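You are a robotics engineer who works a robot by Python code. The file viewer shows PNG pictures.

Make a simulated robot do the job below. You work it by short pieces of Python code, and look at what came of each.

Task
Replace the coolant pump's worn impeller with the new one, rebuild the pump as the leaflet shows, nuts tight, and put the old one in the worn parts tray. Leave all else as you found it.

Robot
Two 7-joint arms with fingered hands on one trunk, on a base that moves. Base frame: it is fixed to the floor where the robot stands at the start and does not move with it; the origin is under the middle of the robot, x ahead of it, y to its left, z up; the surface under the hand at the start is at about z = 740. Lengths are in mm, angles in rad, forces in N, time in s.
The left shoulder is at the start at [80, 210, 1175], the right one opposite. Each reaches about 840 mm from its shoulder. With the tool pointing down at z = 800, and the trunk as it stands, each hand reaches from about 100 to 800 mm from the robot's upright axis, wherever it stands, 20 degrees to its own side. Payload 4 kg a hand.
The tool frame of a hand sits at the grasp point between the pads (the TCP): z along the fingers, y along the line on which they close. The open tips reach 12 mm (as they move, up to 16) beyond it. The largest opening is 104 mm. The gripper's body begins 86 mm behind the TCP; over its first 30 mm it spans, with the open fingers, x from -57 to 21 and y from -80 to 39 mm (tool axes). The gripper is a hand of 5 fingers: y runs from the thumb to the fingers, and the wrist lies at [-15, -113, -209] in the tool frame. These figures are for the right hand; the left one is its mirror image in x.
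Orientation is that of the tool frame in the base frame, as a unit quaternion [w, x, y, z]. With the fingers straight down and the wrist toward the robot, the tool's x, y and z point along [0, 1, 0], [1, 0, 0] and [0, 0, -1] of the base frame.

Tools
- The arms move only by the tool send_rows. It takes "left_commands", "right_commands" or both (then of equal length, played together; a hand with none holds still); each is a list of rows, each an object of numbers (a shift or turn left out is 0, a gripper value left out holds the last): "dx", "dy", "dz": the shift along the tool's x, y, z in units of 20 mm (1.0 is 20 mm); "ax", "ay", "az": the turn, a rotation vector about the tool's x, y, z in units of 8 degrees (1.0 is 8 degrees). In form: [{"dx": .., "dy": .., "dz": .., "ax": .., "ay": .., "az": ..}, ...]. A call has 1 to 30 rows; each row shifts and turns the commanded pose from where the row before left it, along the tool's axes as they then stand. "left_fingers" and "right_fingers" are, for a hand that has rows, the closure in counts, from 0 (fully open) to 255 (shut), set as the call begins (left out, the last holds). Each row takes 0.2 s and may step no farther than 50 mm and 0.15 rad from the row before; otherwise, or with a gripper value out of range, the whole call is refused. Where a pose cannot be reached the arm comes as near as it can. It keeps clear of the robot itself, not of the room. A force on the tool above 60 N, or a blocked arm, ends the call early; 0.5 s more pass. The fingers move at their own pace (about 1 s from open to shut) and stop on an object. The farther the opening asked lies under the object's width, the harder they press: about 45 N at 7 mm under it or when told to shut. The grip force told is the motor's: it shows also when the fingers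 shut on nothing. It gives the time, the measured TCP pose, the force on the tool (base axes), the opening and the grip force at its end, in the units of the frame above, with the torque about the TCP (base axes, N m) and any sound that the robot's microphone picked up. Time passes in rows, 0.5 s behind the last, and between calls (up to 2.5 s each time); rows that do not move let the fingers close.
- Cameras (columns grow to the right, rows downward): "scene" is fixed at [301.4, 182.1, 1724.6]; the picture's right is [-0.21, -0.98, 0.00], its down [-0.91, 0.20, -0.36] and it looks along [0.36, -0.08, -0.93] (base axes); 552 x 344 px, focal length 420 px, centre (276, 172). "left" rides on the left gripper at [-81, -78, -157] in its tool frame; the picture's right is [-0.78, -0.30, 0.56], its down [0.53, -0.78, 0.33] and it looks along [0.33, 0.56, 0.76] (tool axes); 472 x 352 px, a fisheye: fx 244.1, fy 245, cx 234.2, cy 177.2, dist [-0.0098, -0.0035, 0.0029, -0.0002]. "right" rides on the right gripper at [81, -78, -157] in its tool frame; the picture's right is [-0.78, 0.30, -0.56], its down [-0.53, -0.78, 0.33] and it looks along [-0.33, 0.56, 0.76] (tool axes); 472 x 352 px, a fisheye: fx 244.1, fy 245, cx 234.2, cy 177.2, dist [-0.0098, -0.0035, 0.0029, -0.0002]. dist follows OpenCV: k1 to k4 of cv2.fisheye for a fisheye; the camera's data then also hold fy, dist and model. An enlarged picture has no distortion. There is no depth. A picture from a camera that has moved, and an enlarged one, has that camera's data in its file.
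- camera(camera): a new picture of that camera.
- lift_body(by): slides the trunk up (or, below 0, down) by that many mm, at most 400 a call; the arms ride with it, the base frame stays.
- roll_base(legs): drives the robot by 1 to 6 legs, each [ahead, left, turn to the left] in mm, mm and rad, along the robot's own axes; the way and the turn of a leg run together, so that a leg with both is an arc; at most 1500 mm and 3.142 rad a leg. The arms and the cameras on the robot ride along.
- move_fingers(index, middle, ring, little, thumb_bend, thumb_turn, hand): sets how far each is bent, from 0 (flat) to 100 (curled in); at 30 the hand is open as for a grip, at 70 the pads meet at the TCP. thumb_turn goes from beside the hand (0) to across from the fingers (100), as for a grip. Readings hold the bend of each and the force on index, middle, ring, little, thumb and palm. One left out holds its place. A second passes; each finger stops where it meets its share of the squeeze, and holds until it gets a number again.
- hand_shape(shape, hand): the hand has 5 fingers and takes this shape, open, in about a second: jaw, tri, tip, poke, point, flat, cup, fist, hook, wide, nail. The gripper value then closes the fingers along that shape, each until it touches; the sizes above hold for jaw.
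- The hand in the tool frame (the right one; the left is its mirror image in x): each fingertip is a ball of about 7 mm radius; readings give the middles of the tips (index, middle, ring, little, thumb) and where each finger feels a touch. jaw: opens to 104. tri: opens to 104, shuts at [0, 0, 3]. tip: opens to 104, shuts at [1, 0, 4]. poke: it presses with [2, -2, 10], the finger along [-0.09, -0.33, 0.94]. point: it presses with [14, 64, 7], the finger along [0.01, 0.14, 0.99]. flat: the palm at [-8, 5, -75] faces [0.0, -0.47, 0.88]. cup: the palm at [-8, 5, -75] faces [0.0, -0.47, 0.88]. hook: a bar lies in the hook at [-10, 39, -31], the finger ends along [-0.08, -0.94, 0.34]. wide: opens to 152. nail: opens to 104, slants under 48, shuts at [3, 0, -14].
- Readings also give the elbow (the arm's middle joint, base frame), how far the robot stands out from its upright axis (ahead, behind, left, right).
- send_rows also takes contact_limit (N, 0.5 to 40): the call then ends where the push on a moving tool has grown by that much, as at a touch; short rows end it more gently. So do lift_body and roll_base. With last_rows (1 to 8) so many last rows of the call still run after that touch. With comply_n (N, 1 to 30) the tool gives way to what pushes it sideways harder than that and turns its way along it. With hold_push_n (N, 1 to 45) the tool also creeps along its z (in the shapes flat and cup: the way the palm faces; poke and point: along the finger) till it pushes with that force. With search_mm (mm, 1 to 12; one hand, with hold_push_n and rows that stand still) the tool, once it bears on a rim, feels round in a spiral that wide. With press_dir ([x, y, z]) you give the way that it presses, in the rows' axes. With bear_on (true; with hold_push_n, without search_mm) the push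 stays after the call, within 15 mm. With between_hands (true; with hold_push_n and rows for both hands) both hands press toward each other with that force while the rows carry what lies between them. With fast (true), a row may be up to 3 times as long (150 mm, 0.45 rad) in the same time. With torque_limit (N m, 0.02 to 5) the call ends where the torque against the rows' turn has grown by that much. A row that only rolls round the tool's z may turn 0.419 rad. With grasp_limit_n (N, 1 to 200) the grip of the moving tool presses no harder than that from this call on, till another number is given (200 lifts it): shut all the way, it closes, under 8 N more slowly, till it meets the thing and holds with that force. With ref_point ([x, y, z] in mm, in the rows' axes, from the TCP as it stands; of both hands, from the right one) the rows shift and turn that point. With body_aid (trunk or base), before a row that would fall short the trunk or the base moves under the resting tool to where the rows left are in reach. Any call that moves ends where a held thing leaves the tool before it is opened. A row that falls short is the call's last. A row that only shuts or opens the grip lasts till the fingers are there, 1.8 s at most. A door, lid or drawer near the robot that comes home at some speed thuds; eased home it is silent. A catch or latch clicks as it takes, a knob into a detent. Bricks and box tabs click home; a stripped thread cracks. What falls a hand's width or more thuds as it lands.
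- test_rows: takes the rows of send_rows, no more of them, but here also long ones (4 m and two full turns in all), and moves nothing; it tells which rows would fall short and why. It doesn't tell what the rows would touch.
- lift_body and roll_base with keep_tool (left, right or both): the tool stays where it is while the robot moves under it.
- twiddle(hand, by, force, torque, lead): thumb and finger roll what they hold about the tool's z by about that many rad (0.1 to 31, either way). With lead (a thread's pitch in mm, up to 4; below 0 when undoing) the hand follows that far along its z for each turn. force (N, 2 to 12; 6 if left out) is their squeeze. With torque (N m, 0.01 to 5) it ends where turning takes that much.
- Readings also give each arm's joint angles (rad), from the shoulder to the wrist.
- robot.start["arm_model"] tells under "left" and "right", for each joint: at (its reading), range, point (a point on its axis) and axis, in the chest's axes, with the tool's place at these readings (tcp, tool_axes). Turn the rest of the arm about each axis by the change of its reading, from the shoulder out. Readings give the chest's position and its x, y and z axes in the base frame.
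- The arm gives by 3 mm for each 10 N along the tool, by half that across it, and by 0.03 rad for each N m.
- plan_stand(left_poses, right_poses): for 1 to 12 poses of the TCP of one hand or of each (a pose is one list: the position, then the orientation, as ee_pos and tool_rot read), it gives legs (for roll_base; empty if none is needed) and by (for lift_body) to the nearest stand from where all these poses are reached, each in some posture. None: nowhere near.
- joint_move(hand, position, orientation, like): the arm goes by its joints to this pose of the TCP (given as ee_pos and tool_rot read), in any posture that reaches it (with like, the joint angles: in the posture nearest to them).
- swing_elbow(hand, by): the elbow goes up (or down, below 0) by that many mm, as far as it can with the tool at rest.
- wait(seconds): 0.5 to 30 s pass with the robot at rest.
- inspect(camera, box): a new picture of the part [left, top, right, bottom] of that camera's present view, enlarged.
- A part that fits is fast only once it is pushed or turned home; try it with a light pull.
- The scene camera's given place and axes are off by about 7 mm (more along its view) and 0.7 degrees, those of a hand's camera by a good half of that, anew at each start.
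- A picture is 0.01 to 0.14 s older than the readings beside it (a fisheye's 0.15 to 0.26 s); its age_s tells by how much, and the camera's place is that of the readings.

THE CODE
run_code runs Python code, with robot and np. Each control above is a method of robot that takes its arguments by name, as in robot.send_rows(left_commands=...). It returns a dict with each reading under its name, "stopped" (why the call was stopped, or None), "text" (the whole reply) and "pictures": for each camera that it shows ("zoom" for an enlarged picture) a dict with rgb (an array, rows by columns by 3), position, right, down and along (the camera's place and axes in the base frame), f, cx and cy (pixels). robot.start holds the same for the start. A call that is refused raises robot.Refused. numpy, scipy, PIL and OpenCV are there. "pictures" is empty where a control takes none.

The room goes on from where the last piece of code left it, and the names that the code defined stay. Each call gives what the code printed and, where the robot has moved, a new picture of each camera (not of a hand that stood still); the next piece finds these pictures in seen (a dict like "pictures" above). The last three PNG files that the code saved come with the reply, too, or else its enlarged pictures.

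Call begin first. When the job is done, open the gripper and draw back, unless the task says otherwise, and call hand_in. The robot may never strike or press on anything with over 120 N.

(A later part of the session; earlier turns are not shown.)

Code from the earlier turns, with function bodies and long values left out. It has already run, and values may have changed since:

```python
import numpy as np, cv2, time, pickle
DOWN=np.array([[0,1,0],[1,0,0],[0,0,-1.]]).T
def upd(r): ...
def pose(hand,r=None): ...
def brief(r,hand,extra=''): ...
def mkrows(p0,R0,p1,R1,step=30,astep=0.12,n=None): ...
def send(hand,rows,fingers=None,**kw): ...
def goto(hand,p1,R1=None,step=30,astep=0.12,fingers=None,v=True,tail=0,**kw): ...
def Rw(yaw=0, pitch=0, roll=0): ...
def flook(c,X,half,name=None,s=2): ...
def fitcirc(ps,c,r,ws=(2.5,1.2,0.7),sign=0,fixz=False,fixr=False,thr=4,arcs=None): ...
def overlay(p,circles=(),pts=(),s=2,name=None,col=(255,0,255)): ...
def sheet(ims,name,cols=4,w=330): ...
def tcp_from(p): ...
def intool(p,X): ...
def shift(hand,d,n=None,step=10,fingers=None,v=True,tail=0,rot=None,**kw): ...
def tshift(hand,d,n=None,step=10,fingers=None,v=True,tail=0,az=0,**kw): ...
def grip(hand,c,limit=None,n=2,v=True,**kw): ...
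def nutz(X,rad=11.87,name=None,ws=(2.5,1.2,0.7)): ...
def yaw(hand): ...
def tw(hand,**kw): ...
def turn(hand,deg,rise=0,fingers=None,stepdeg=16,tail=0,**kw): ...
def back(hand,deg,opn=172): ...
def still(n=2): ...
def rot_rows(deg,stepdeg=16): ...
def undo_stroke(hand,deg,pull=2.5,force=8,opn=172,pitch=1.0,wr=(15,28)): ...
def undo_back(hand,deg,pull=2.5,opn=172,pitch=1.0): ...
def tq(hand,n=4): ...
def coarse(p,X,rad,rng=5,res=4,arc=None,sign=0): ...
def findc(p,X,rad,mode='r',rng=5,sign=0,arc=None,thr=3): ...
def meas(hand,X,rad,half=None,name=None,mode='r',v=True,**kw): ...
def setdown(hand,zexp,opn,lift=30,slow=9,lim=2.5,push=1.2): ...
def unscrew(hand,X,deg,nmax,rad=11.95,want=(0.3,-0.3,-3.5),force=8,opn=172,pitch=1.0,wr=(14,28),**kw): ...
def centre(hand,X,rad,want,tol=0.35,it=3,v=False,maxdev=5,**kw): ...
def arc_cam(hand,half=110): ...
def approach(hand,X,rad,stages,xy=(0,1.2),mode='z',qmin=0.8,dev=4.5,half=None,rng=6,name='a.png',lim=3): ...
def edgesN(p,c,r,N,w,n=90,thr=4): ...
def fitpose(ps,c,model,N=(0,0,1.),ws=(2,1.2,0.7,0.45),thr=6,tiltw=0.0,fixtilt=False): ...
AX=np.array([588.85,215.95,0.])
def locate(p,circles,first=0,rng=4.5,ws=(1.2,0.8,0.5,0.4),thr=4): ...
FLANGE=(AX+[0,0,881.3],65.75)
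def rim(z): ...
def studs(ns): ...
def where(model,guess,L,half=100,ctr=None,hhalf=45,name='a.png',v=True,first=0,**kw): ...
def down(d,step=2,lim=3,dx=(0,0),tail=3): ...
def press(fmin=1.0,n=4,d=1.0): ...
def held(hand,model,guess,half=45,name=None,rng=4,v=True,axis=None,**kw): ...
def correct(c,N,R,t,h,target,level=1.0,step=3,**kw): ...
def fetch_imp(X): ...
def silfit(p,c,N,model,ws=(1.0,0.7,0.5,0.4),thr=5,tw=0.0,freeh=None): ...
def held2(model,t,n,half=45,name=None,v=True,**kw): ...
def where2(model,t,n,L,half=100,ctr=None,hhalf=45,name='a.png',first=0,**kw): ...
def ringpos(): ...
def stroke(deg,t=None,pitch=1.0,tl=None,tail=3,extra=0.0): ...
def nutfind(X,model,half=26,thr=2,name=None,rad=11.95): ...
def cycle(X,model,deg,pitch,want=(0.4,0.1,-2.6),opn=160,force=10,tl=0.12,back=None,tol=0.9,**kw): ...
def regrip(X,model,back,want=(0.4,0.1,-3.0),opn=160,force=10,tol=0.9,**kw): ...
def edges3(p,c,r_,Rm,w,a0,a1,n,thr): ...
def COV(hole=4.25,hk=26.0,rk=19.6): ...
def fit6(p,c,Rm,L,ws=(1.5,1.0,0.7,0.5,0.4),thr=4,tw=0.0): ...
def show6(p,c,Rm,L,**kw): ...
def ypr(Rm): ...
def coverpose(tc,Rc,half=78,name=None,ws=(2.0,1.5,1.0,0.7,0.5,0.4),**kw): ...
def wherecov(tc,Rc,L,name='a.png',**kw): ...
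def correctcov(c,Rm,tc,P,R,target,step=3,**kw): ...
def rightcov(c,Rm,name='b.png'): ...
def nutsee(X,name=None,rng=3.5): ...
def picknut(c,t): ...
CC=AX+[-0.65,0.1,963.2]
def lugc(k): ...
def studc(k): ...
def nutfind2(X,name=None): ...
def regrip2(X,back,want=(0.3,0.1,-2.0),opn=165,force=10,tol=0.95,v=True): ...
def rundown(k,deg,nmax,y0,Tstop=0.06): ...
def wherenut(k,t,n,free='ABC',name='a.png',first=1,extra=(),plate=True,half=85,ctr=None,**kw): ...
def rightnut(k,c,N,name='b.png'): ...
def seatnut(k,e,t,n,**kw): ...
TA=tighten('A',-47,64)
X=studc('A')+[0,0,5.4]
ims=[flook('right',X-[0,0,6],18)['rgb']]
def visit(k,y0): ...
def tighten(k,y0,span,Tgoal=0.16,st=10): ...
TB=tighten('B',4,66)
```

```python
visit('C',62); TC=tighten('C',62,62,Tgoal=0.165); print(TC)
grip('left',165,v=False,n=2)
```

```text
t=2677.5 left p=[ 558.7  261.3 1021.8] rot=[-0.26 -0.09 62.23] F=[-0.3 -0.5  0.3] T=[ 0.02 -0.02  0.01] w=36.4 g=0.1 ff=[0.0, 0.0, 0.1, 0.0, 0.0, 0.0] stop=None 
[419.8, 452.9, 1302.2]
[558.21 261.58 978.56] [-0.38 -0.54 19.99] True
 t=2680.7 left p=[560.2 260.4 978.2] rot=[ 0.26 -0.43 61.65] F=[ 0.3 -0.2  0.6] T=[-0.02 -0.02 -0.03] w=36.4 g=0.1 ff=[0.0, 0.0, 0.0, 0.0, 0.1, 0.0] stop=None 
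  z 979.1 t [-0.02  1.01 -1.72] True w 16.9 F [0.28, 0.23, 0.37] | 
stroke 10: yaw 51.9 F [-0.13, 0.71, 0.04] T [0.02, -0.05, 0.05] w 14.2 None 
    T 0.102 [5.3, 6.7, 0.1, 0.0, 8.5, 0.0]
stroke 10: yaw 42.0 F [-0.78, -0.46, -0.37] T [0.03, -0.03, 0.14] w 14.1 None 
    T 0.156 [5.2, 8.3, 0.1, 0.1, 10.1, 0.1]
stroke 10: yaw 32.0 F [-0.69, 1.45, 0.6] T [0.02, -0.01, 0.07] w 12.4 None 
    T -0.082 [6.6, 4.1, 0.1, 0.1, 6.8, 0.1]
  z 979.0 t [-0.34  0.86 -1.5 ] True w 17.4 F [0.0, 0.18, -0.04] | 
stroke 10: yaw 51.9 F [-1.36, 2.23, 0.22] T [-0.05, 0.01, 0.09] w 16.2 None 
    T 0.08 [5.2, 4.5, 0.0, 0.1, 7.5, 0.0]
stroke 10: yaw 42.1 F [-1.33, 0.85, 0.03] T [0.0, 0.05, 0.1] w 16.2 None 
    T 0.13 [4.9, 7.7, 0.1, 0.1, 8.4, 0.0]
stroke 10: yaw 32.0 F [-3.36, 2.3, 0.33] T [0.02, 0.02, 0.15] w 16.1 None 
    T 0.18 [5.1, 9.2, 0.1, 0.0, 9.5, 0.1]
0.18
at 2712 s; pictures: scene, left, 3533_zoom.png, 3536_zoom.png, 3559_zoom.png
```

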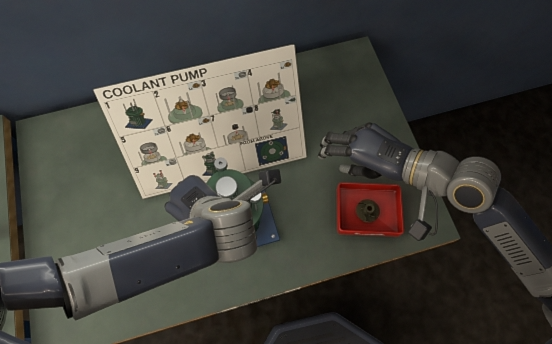

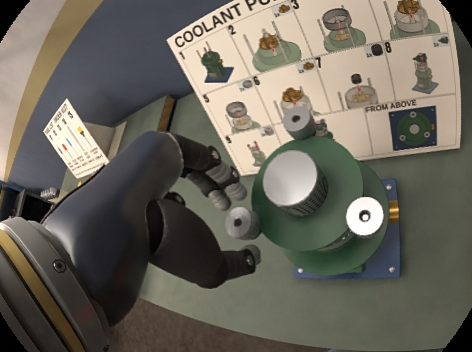

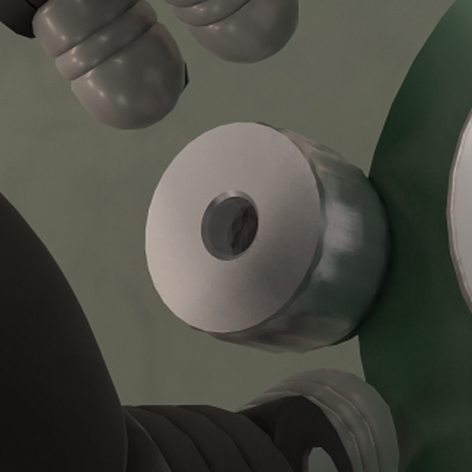

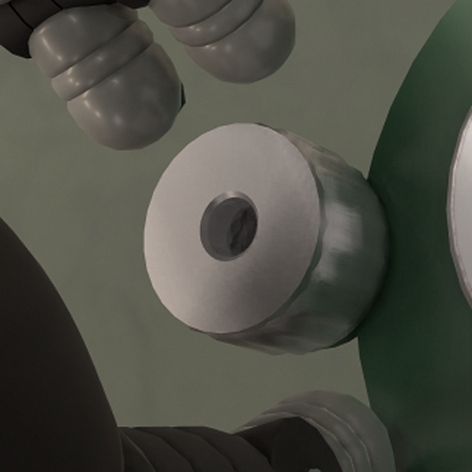

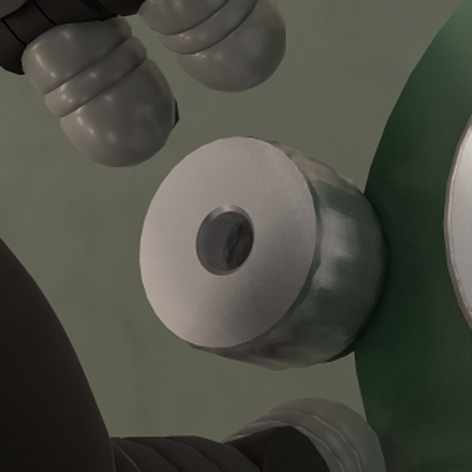

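```python
r=shift('left',[0,0,45],step=6,contact_limit=4,tail=1,v=False); assert not r['stopped']
r=goto('left',[560,290,1070],Rw(35),step=12,astep=0.1,tail=2)
p=flook('left',AX+[0,0,945],100); pc,d,q=locate(p,[FLANGE,(CC,46.0)]); print(d,q)
p2=dict(flook('left',AX+[0,0,970],80)); p2['position']=p2['position']-d
cs=[]
for k in 'ABC':
    c,r1,q,m=fitcirc([p2],studc(k)+[0,0,5.4],11.93,ws=(1.5,1,0.6),fixr=True)
    o=p2['position']; dd=c-o; kk=((studc(k)[:2]-o[:2])@dd[:2])/(dd[:2]@dd[:2]); print(k,c-studc(k)+[0,0,974],round(q,2),'on the stud axis z=',round((o+kk*dd)[2],2)); cs.append((c,11.93))
c,N,q=fitpose([p2],CC,[(46.0,0),(19.2,-28.5)])[:3]; print('cover',c-AX,np.degrees(N[:2]),q)
overlay(p2,cs+[(c,46.0,N)],name='a.png')
p=flook('right',AX+[0,0,945],80,name='b.png')
```

```text
t=2715.4 left p=[ 561.3  290.1 1069.8] rot=[-0.25  0.25 35.23] F=[0.1 0.3 0.1] T=[-0.03 -0.02 -0.02] w=36.9 g=0.2 ff=[0.0, 0.0, 0.1, 0.0, 0.0, 0.0] stop=None 
[0.24 1.   0.82] [(31, 49), (85, 94)]
A [  0.14  -0.03 978.64] 0.84 on the stud axis z= 978.93
B [  0.14  -0.47 978.8 ] 1.0 on the stud axis z= 982.49
C [ -0.18  -0.09 978.16] 1.0 on the stud axis z= 977.78
cover [ -0.66   0.17 962.97] [-0.01  0.18] [(84, 107), (80, 116)]
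at 2715 s; pictures: scene, left, a.png, b.png
```

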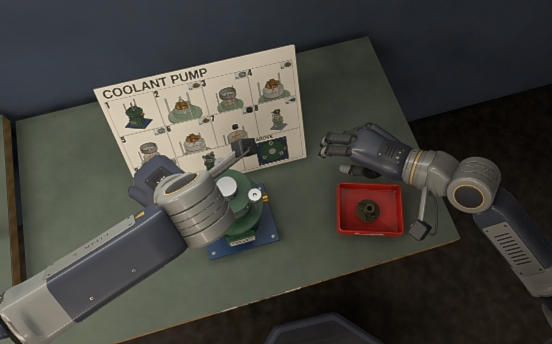

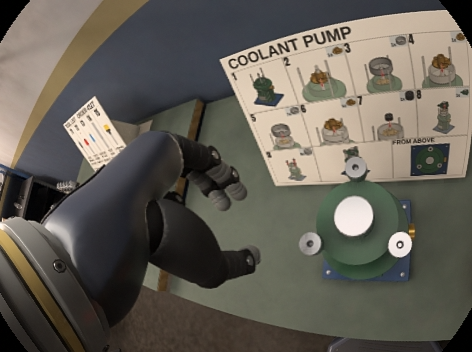

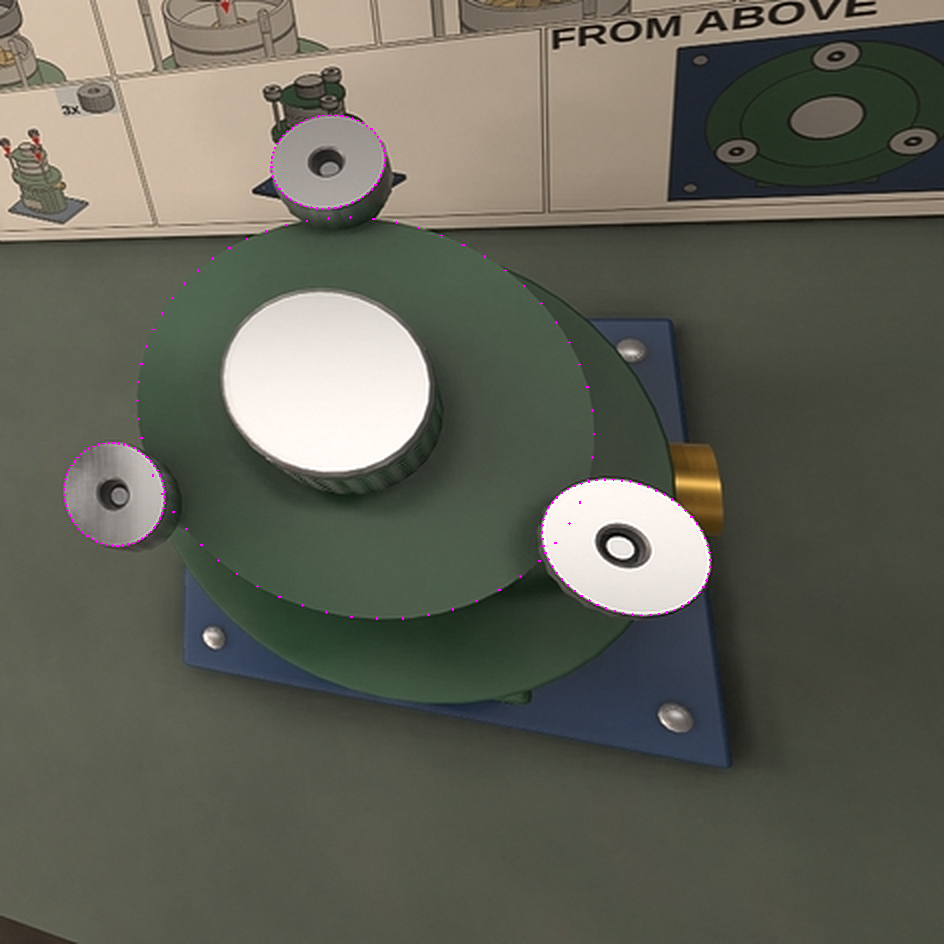

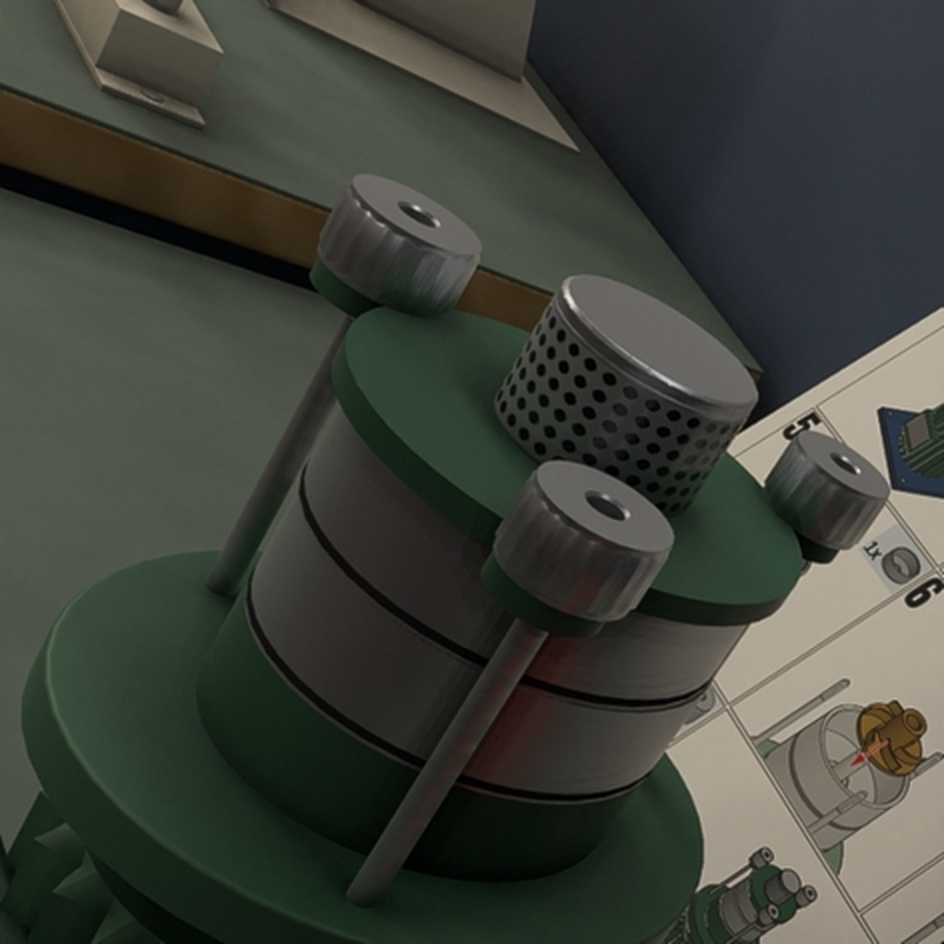

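```python
r=goto('left',[440,480,1070],DOWN,step=20,astep=0.1,tail=1); print(r['left_elbow'])
grip('left',0,limit=200,n=3,v=False)
P0,R0=pose('right'); print(P0)
rows=mkrows(P0,R0,np.array([470,-170,1040.]),Rw(20,20),20,0.08)
print(robot.test_rows(right_commands=rows)['text'][:200])
r=goto('right',[470,-170,1040.],Rw(20,20),step=20,astep=0.08,tail=1,contact_limit=6); print(r['right_elbow'])
r=grip('right',0,n=3,v=False); print(r['left_width'],r['right_width'])
now=robot.camera(camera='scene')['pictures']['scene']['rgb']; st=robot.start['pictures']['scene']['rgb']
from PIL import Image
Image.fromarray(np.vstack([st,now]).astype(np.uint8)).resize((1104,1376),Image.LANCZOS).save('a.png')
p=flook('scene',[545,-97,760],75,name='b.png')
```

```text
t=2719.2 left p=[ 440.   481.3 1069.9] rot=[ 0.32  0.   -0.32] F=[ 0.1 -0.4  0.1] T=[0.03 0.02 0.01] w=36.9 g=0.0 ff=[0.0, 0.0, 0.0, 0.0, 0.0, 0.0] stop=None 
[88.6, 523.0, 1096.1]
[ 587.5    8.7 1016.2]
every row is in reach
right fingertips at the last pose, as now bent (base frame): [[492.0, -151.0, 1044.0], [497.0, -169.0, 1044.0], [455.0, -201.0, 1088.0], [456.0, -212.0, 1095.0], [447.0, -177.0, 
 t=2730.1 right p=[ 470.  -169.2 1039.6] rot=[  3.36 -19.89  19.64] F=[ 0.  -0.5 -0.3] T=[0.03 0.   0.01] w=37.2 g=0.2 ff=[0.0, 0.0, 0.0, 0.1, 0.0, 0.0] stop=None 
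[83.8, -417.8, 1300.9]
101.3 97.4
at 2738 s; pictures: scene, right, left, a.png, b.png
```

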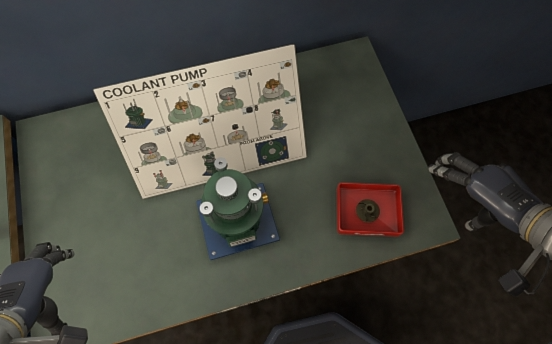

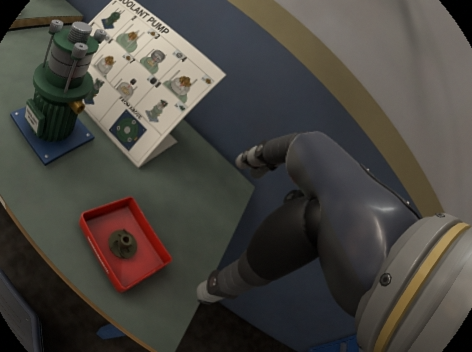

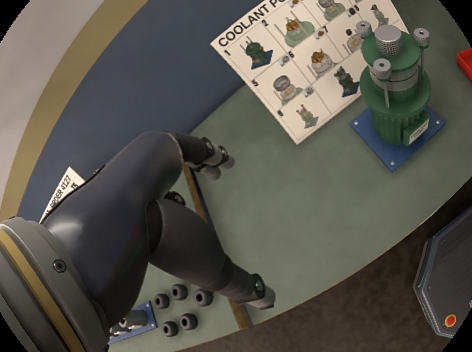

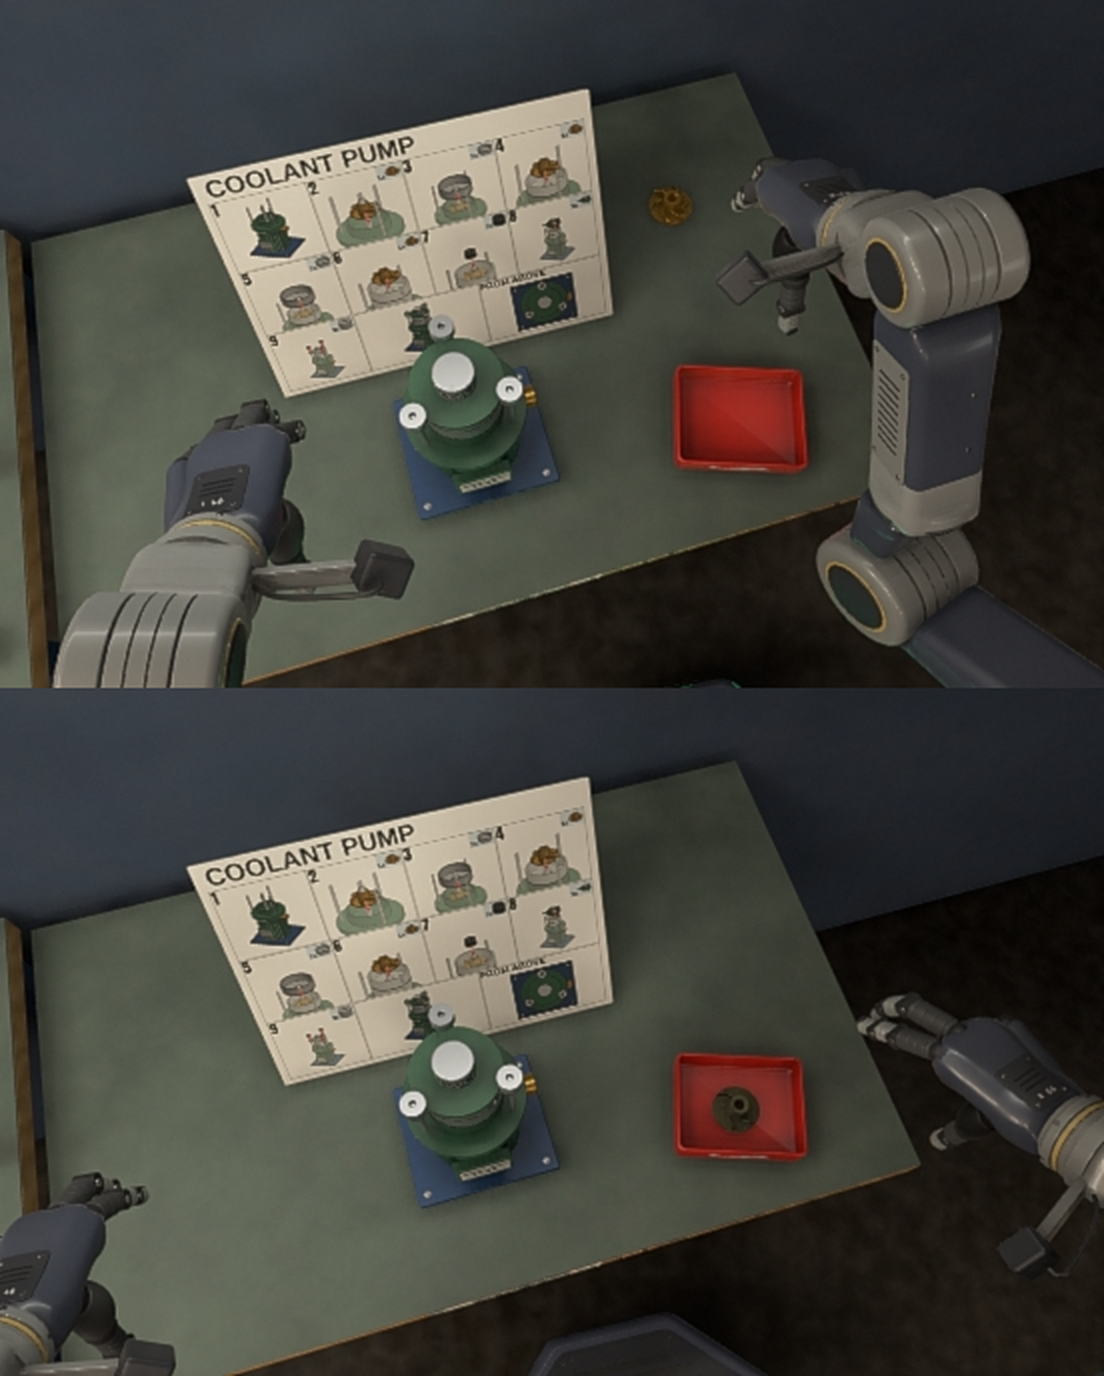

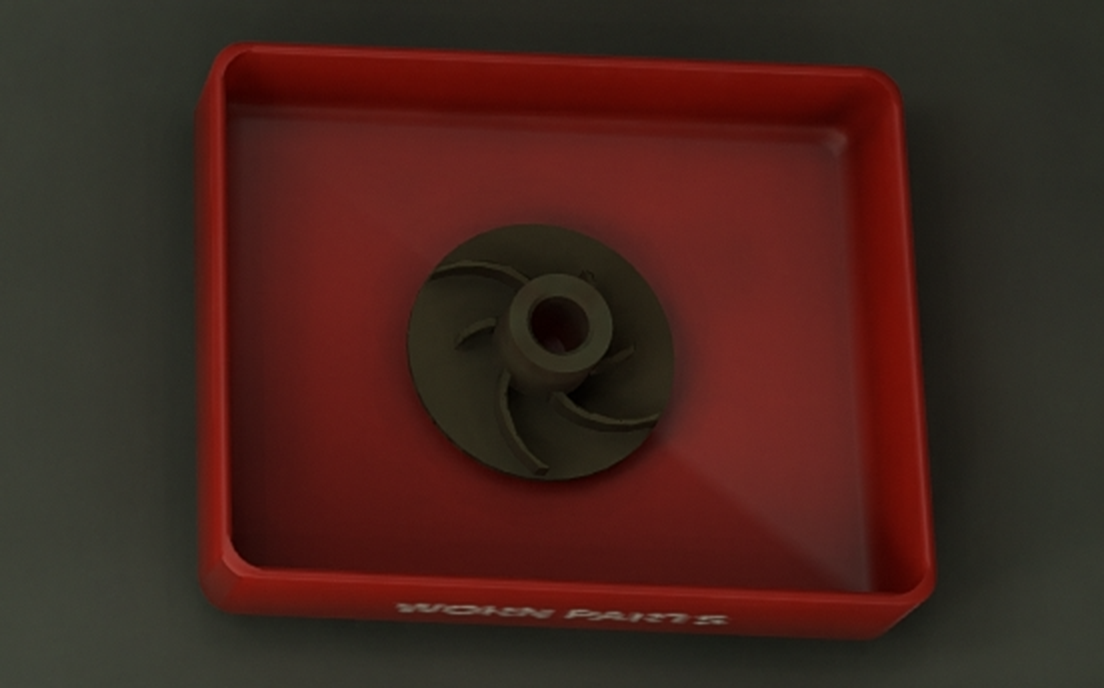

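Request:
hand_in()

```text
Handed in.
```

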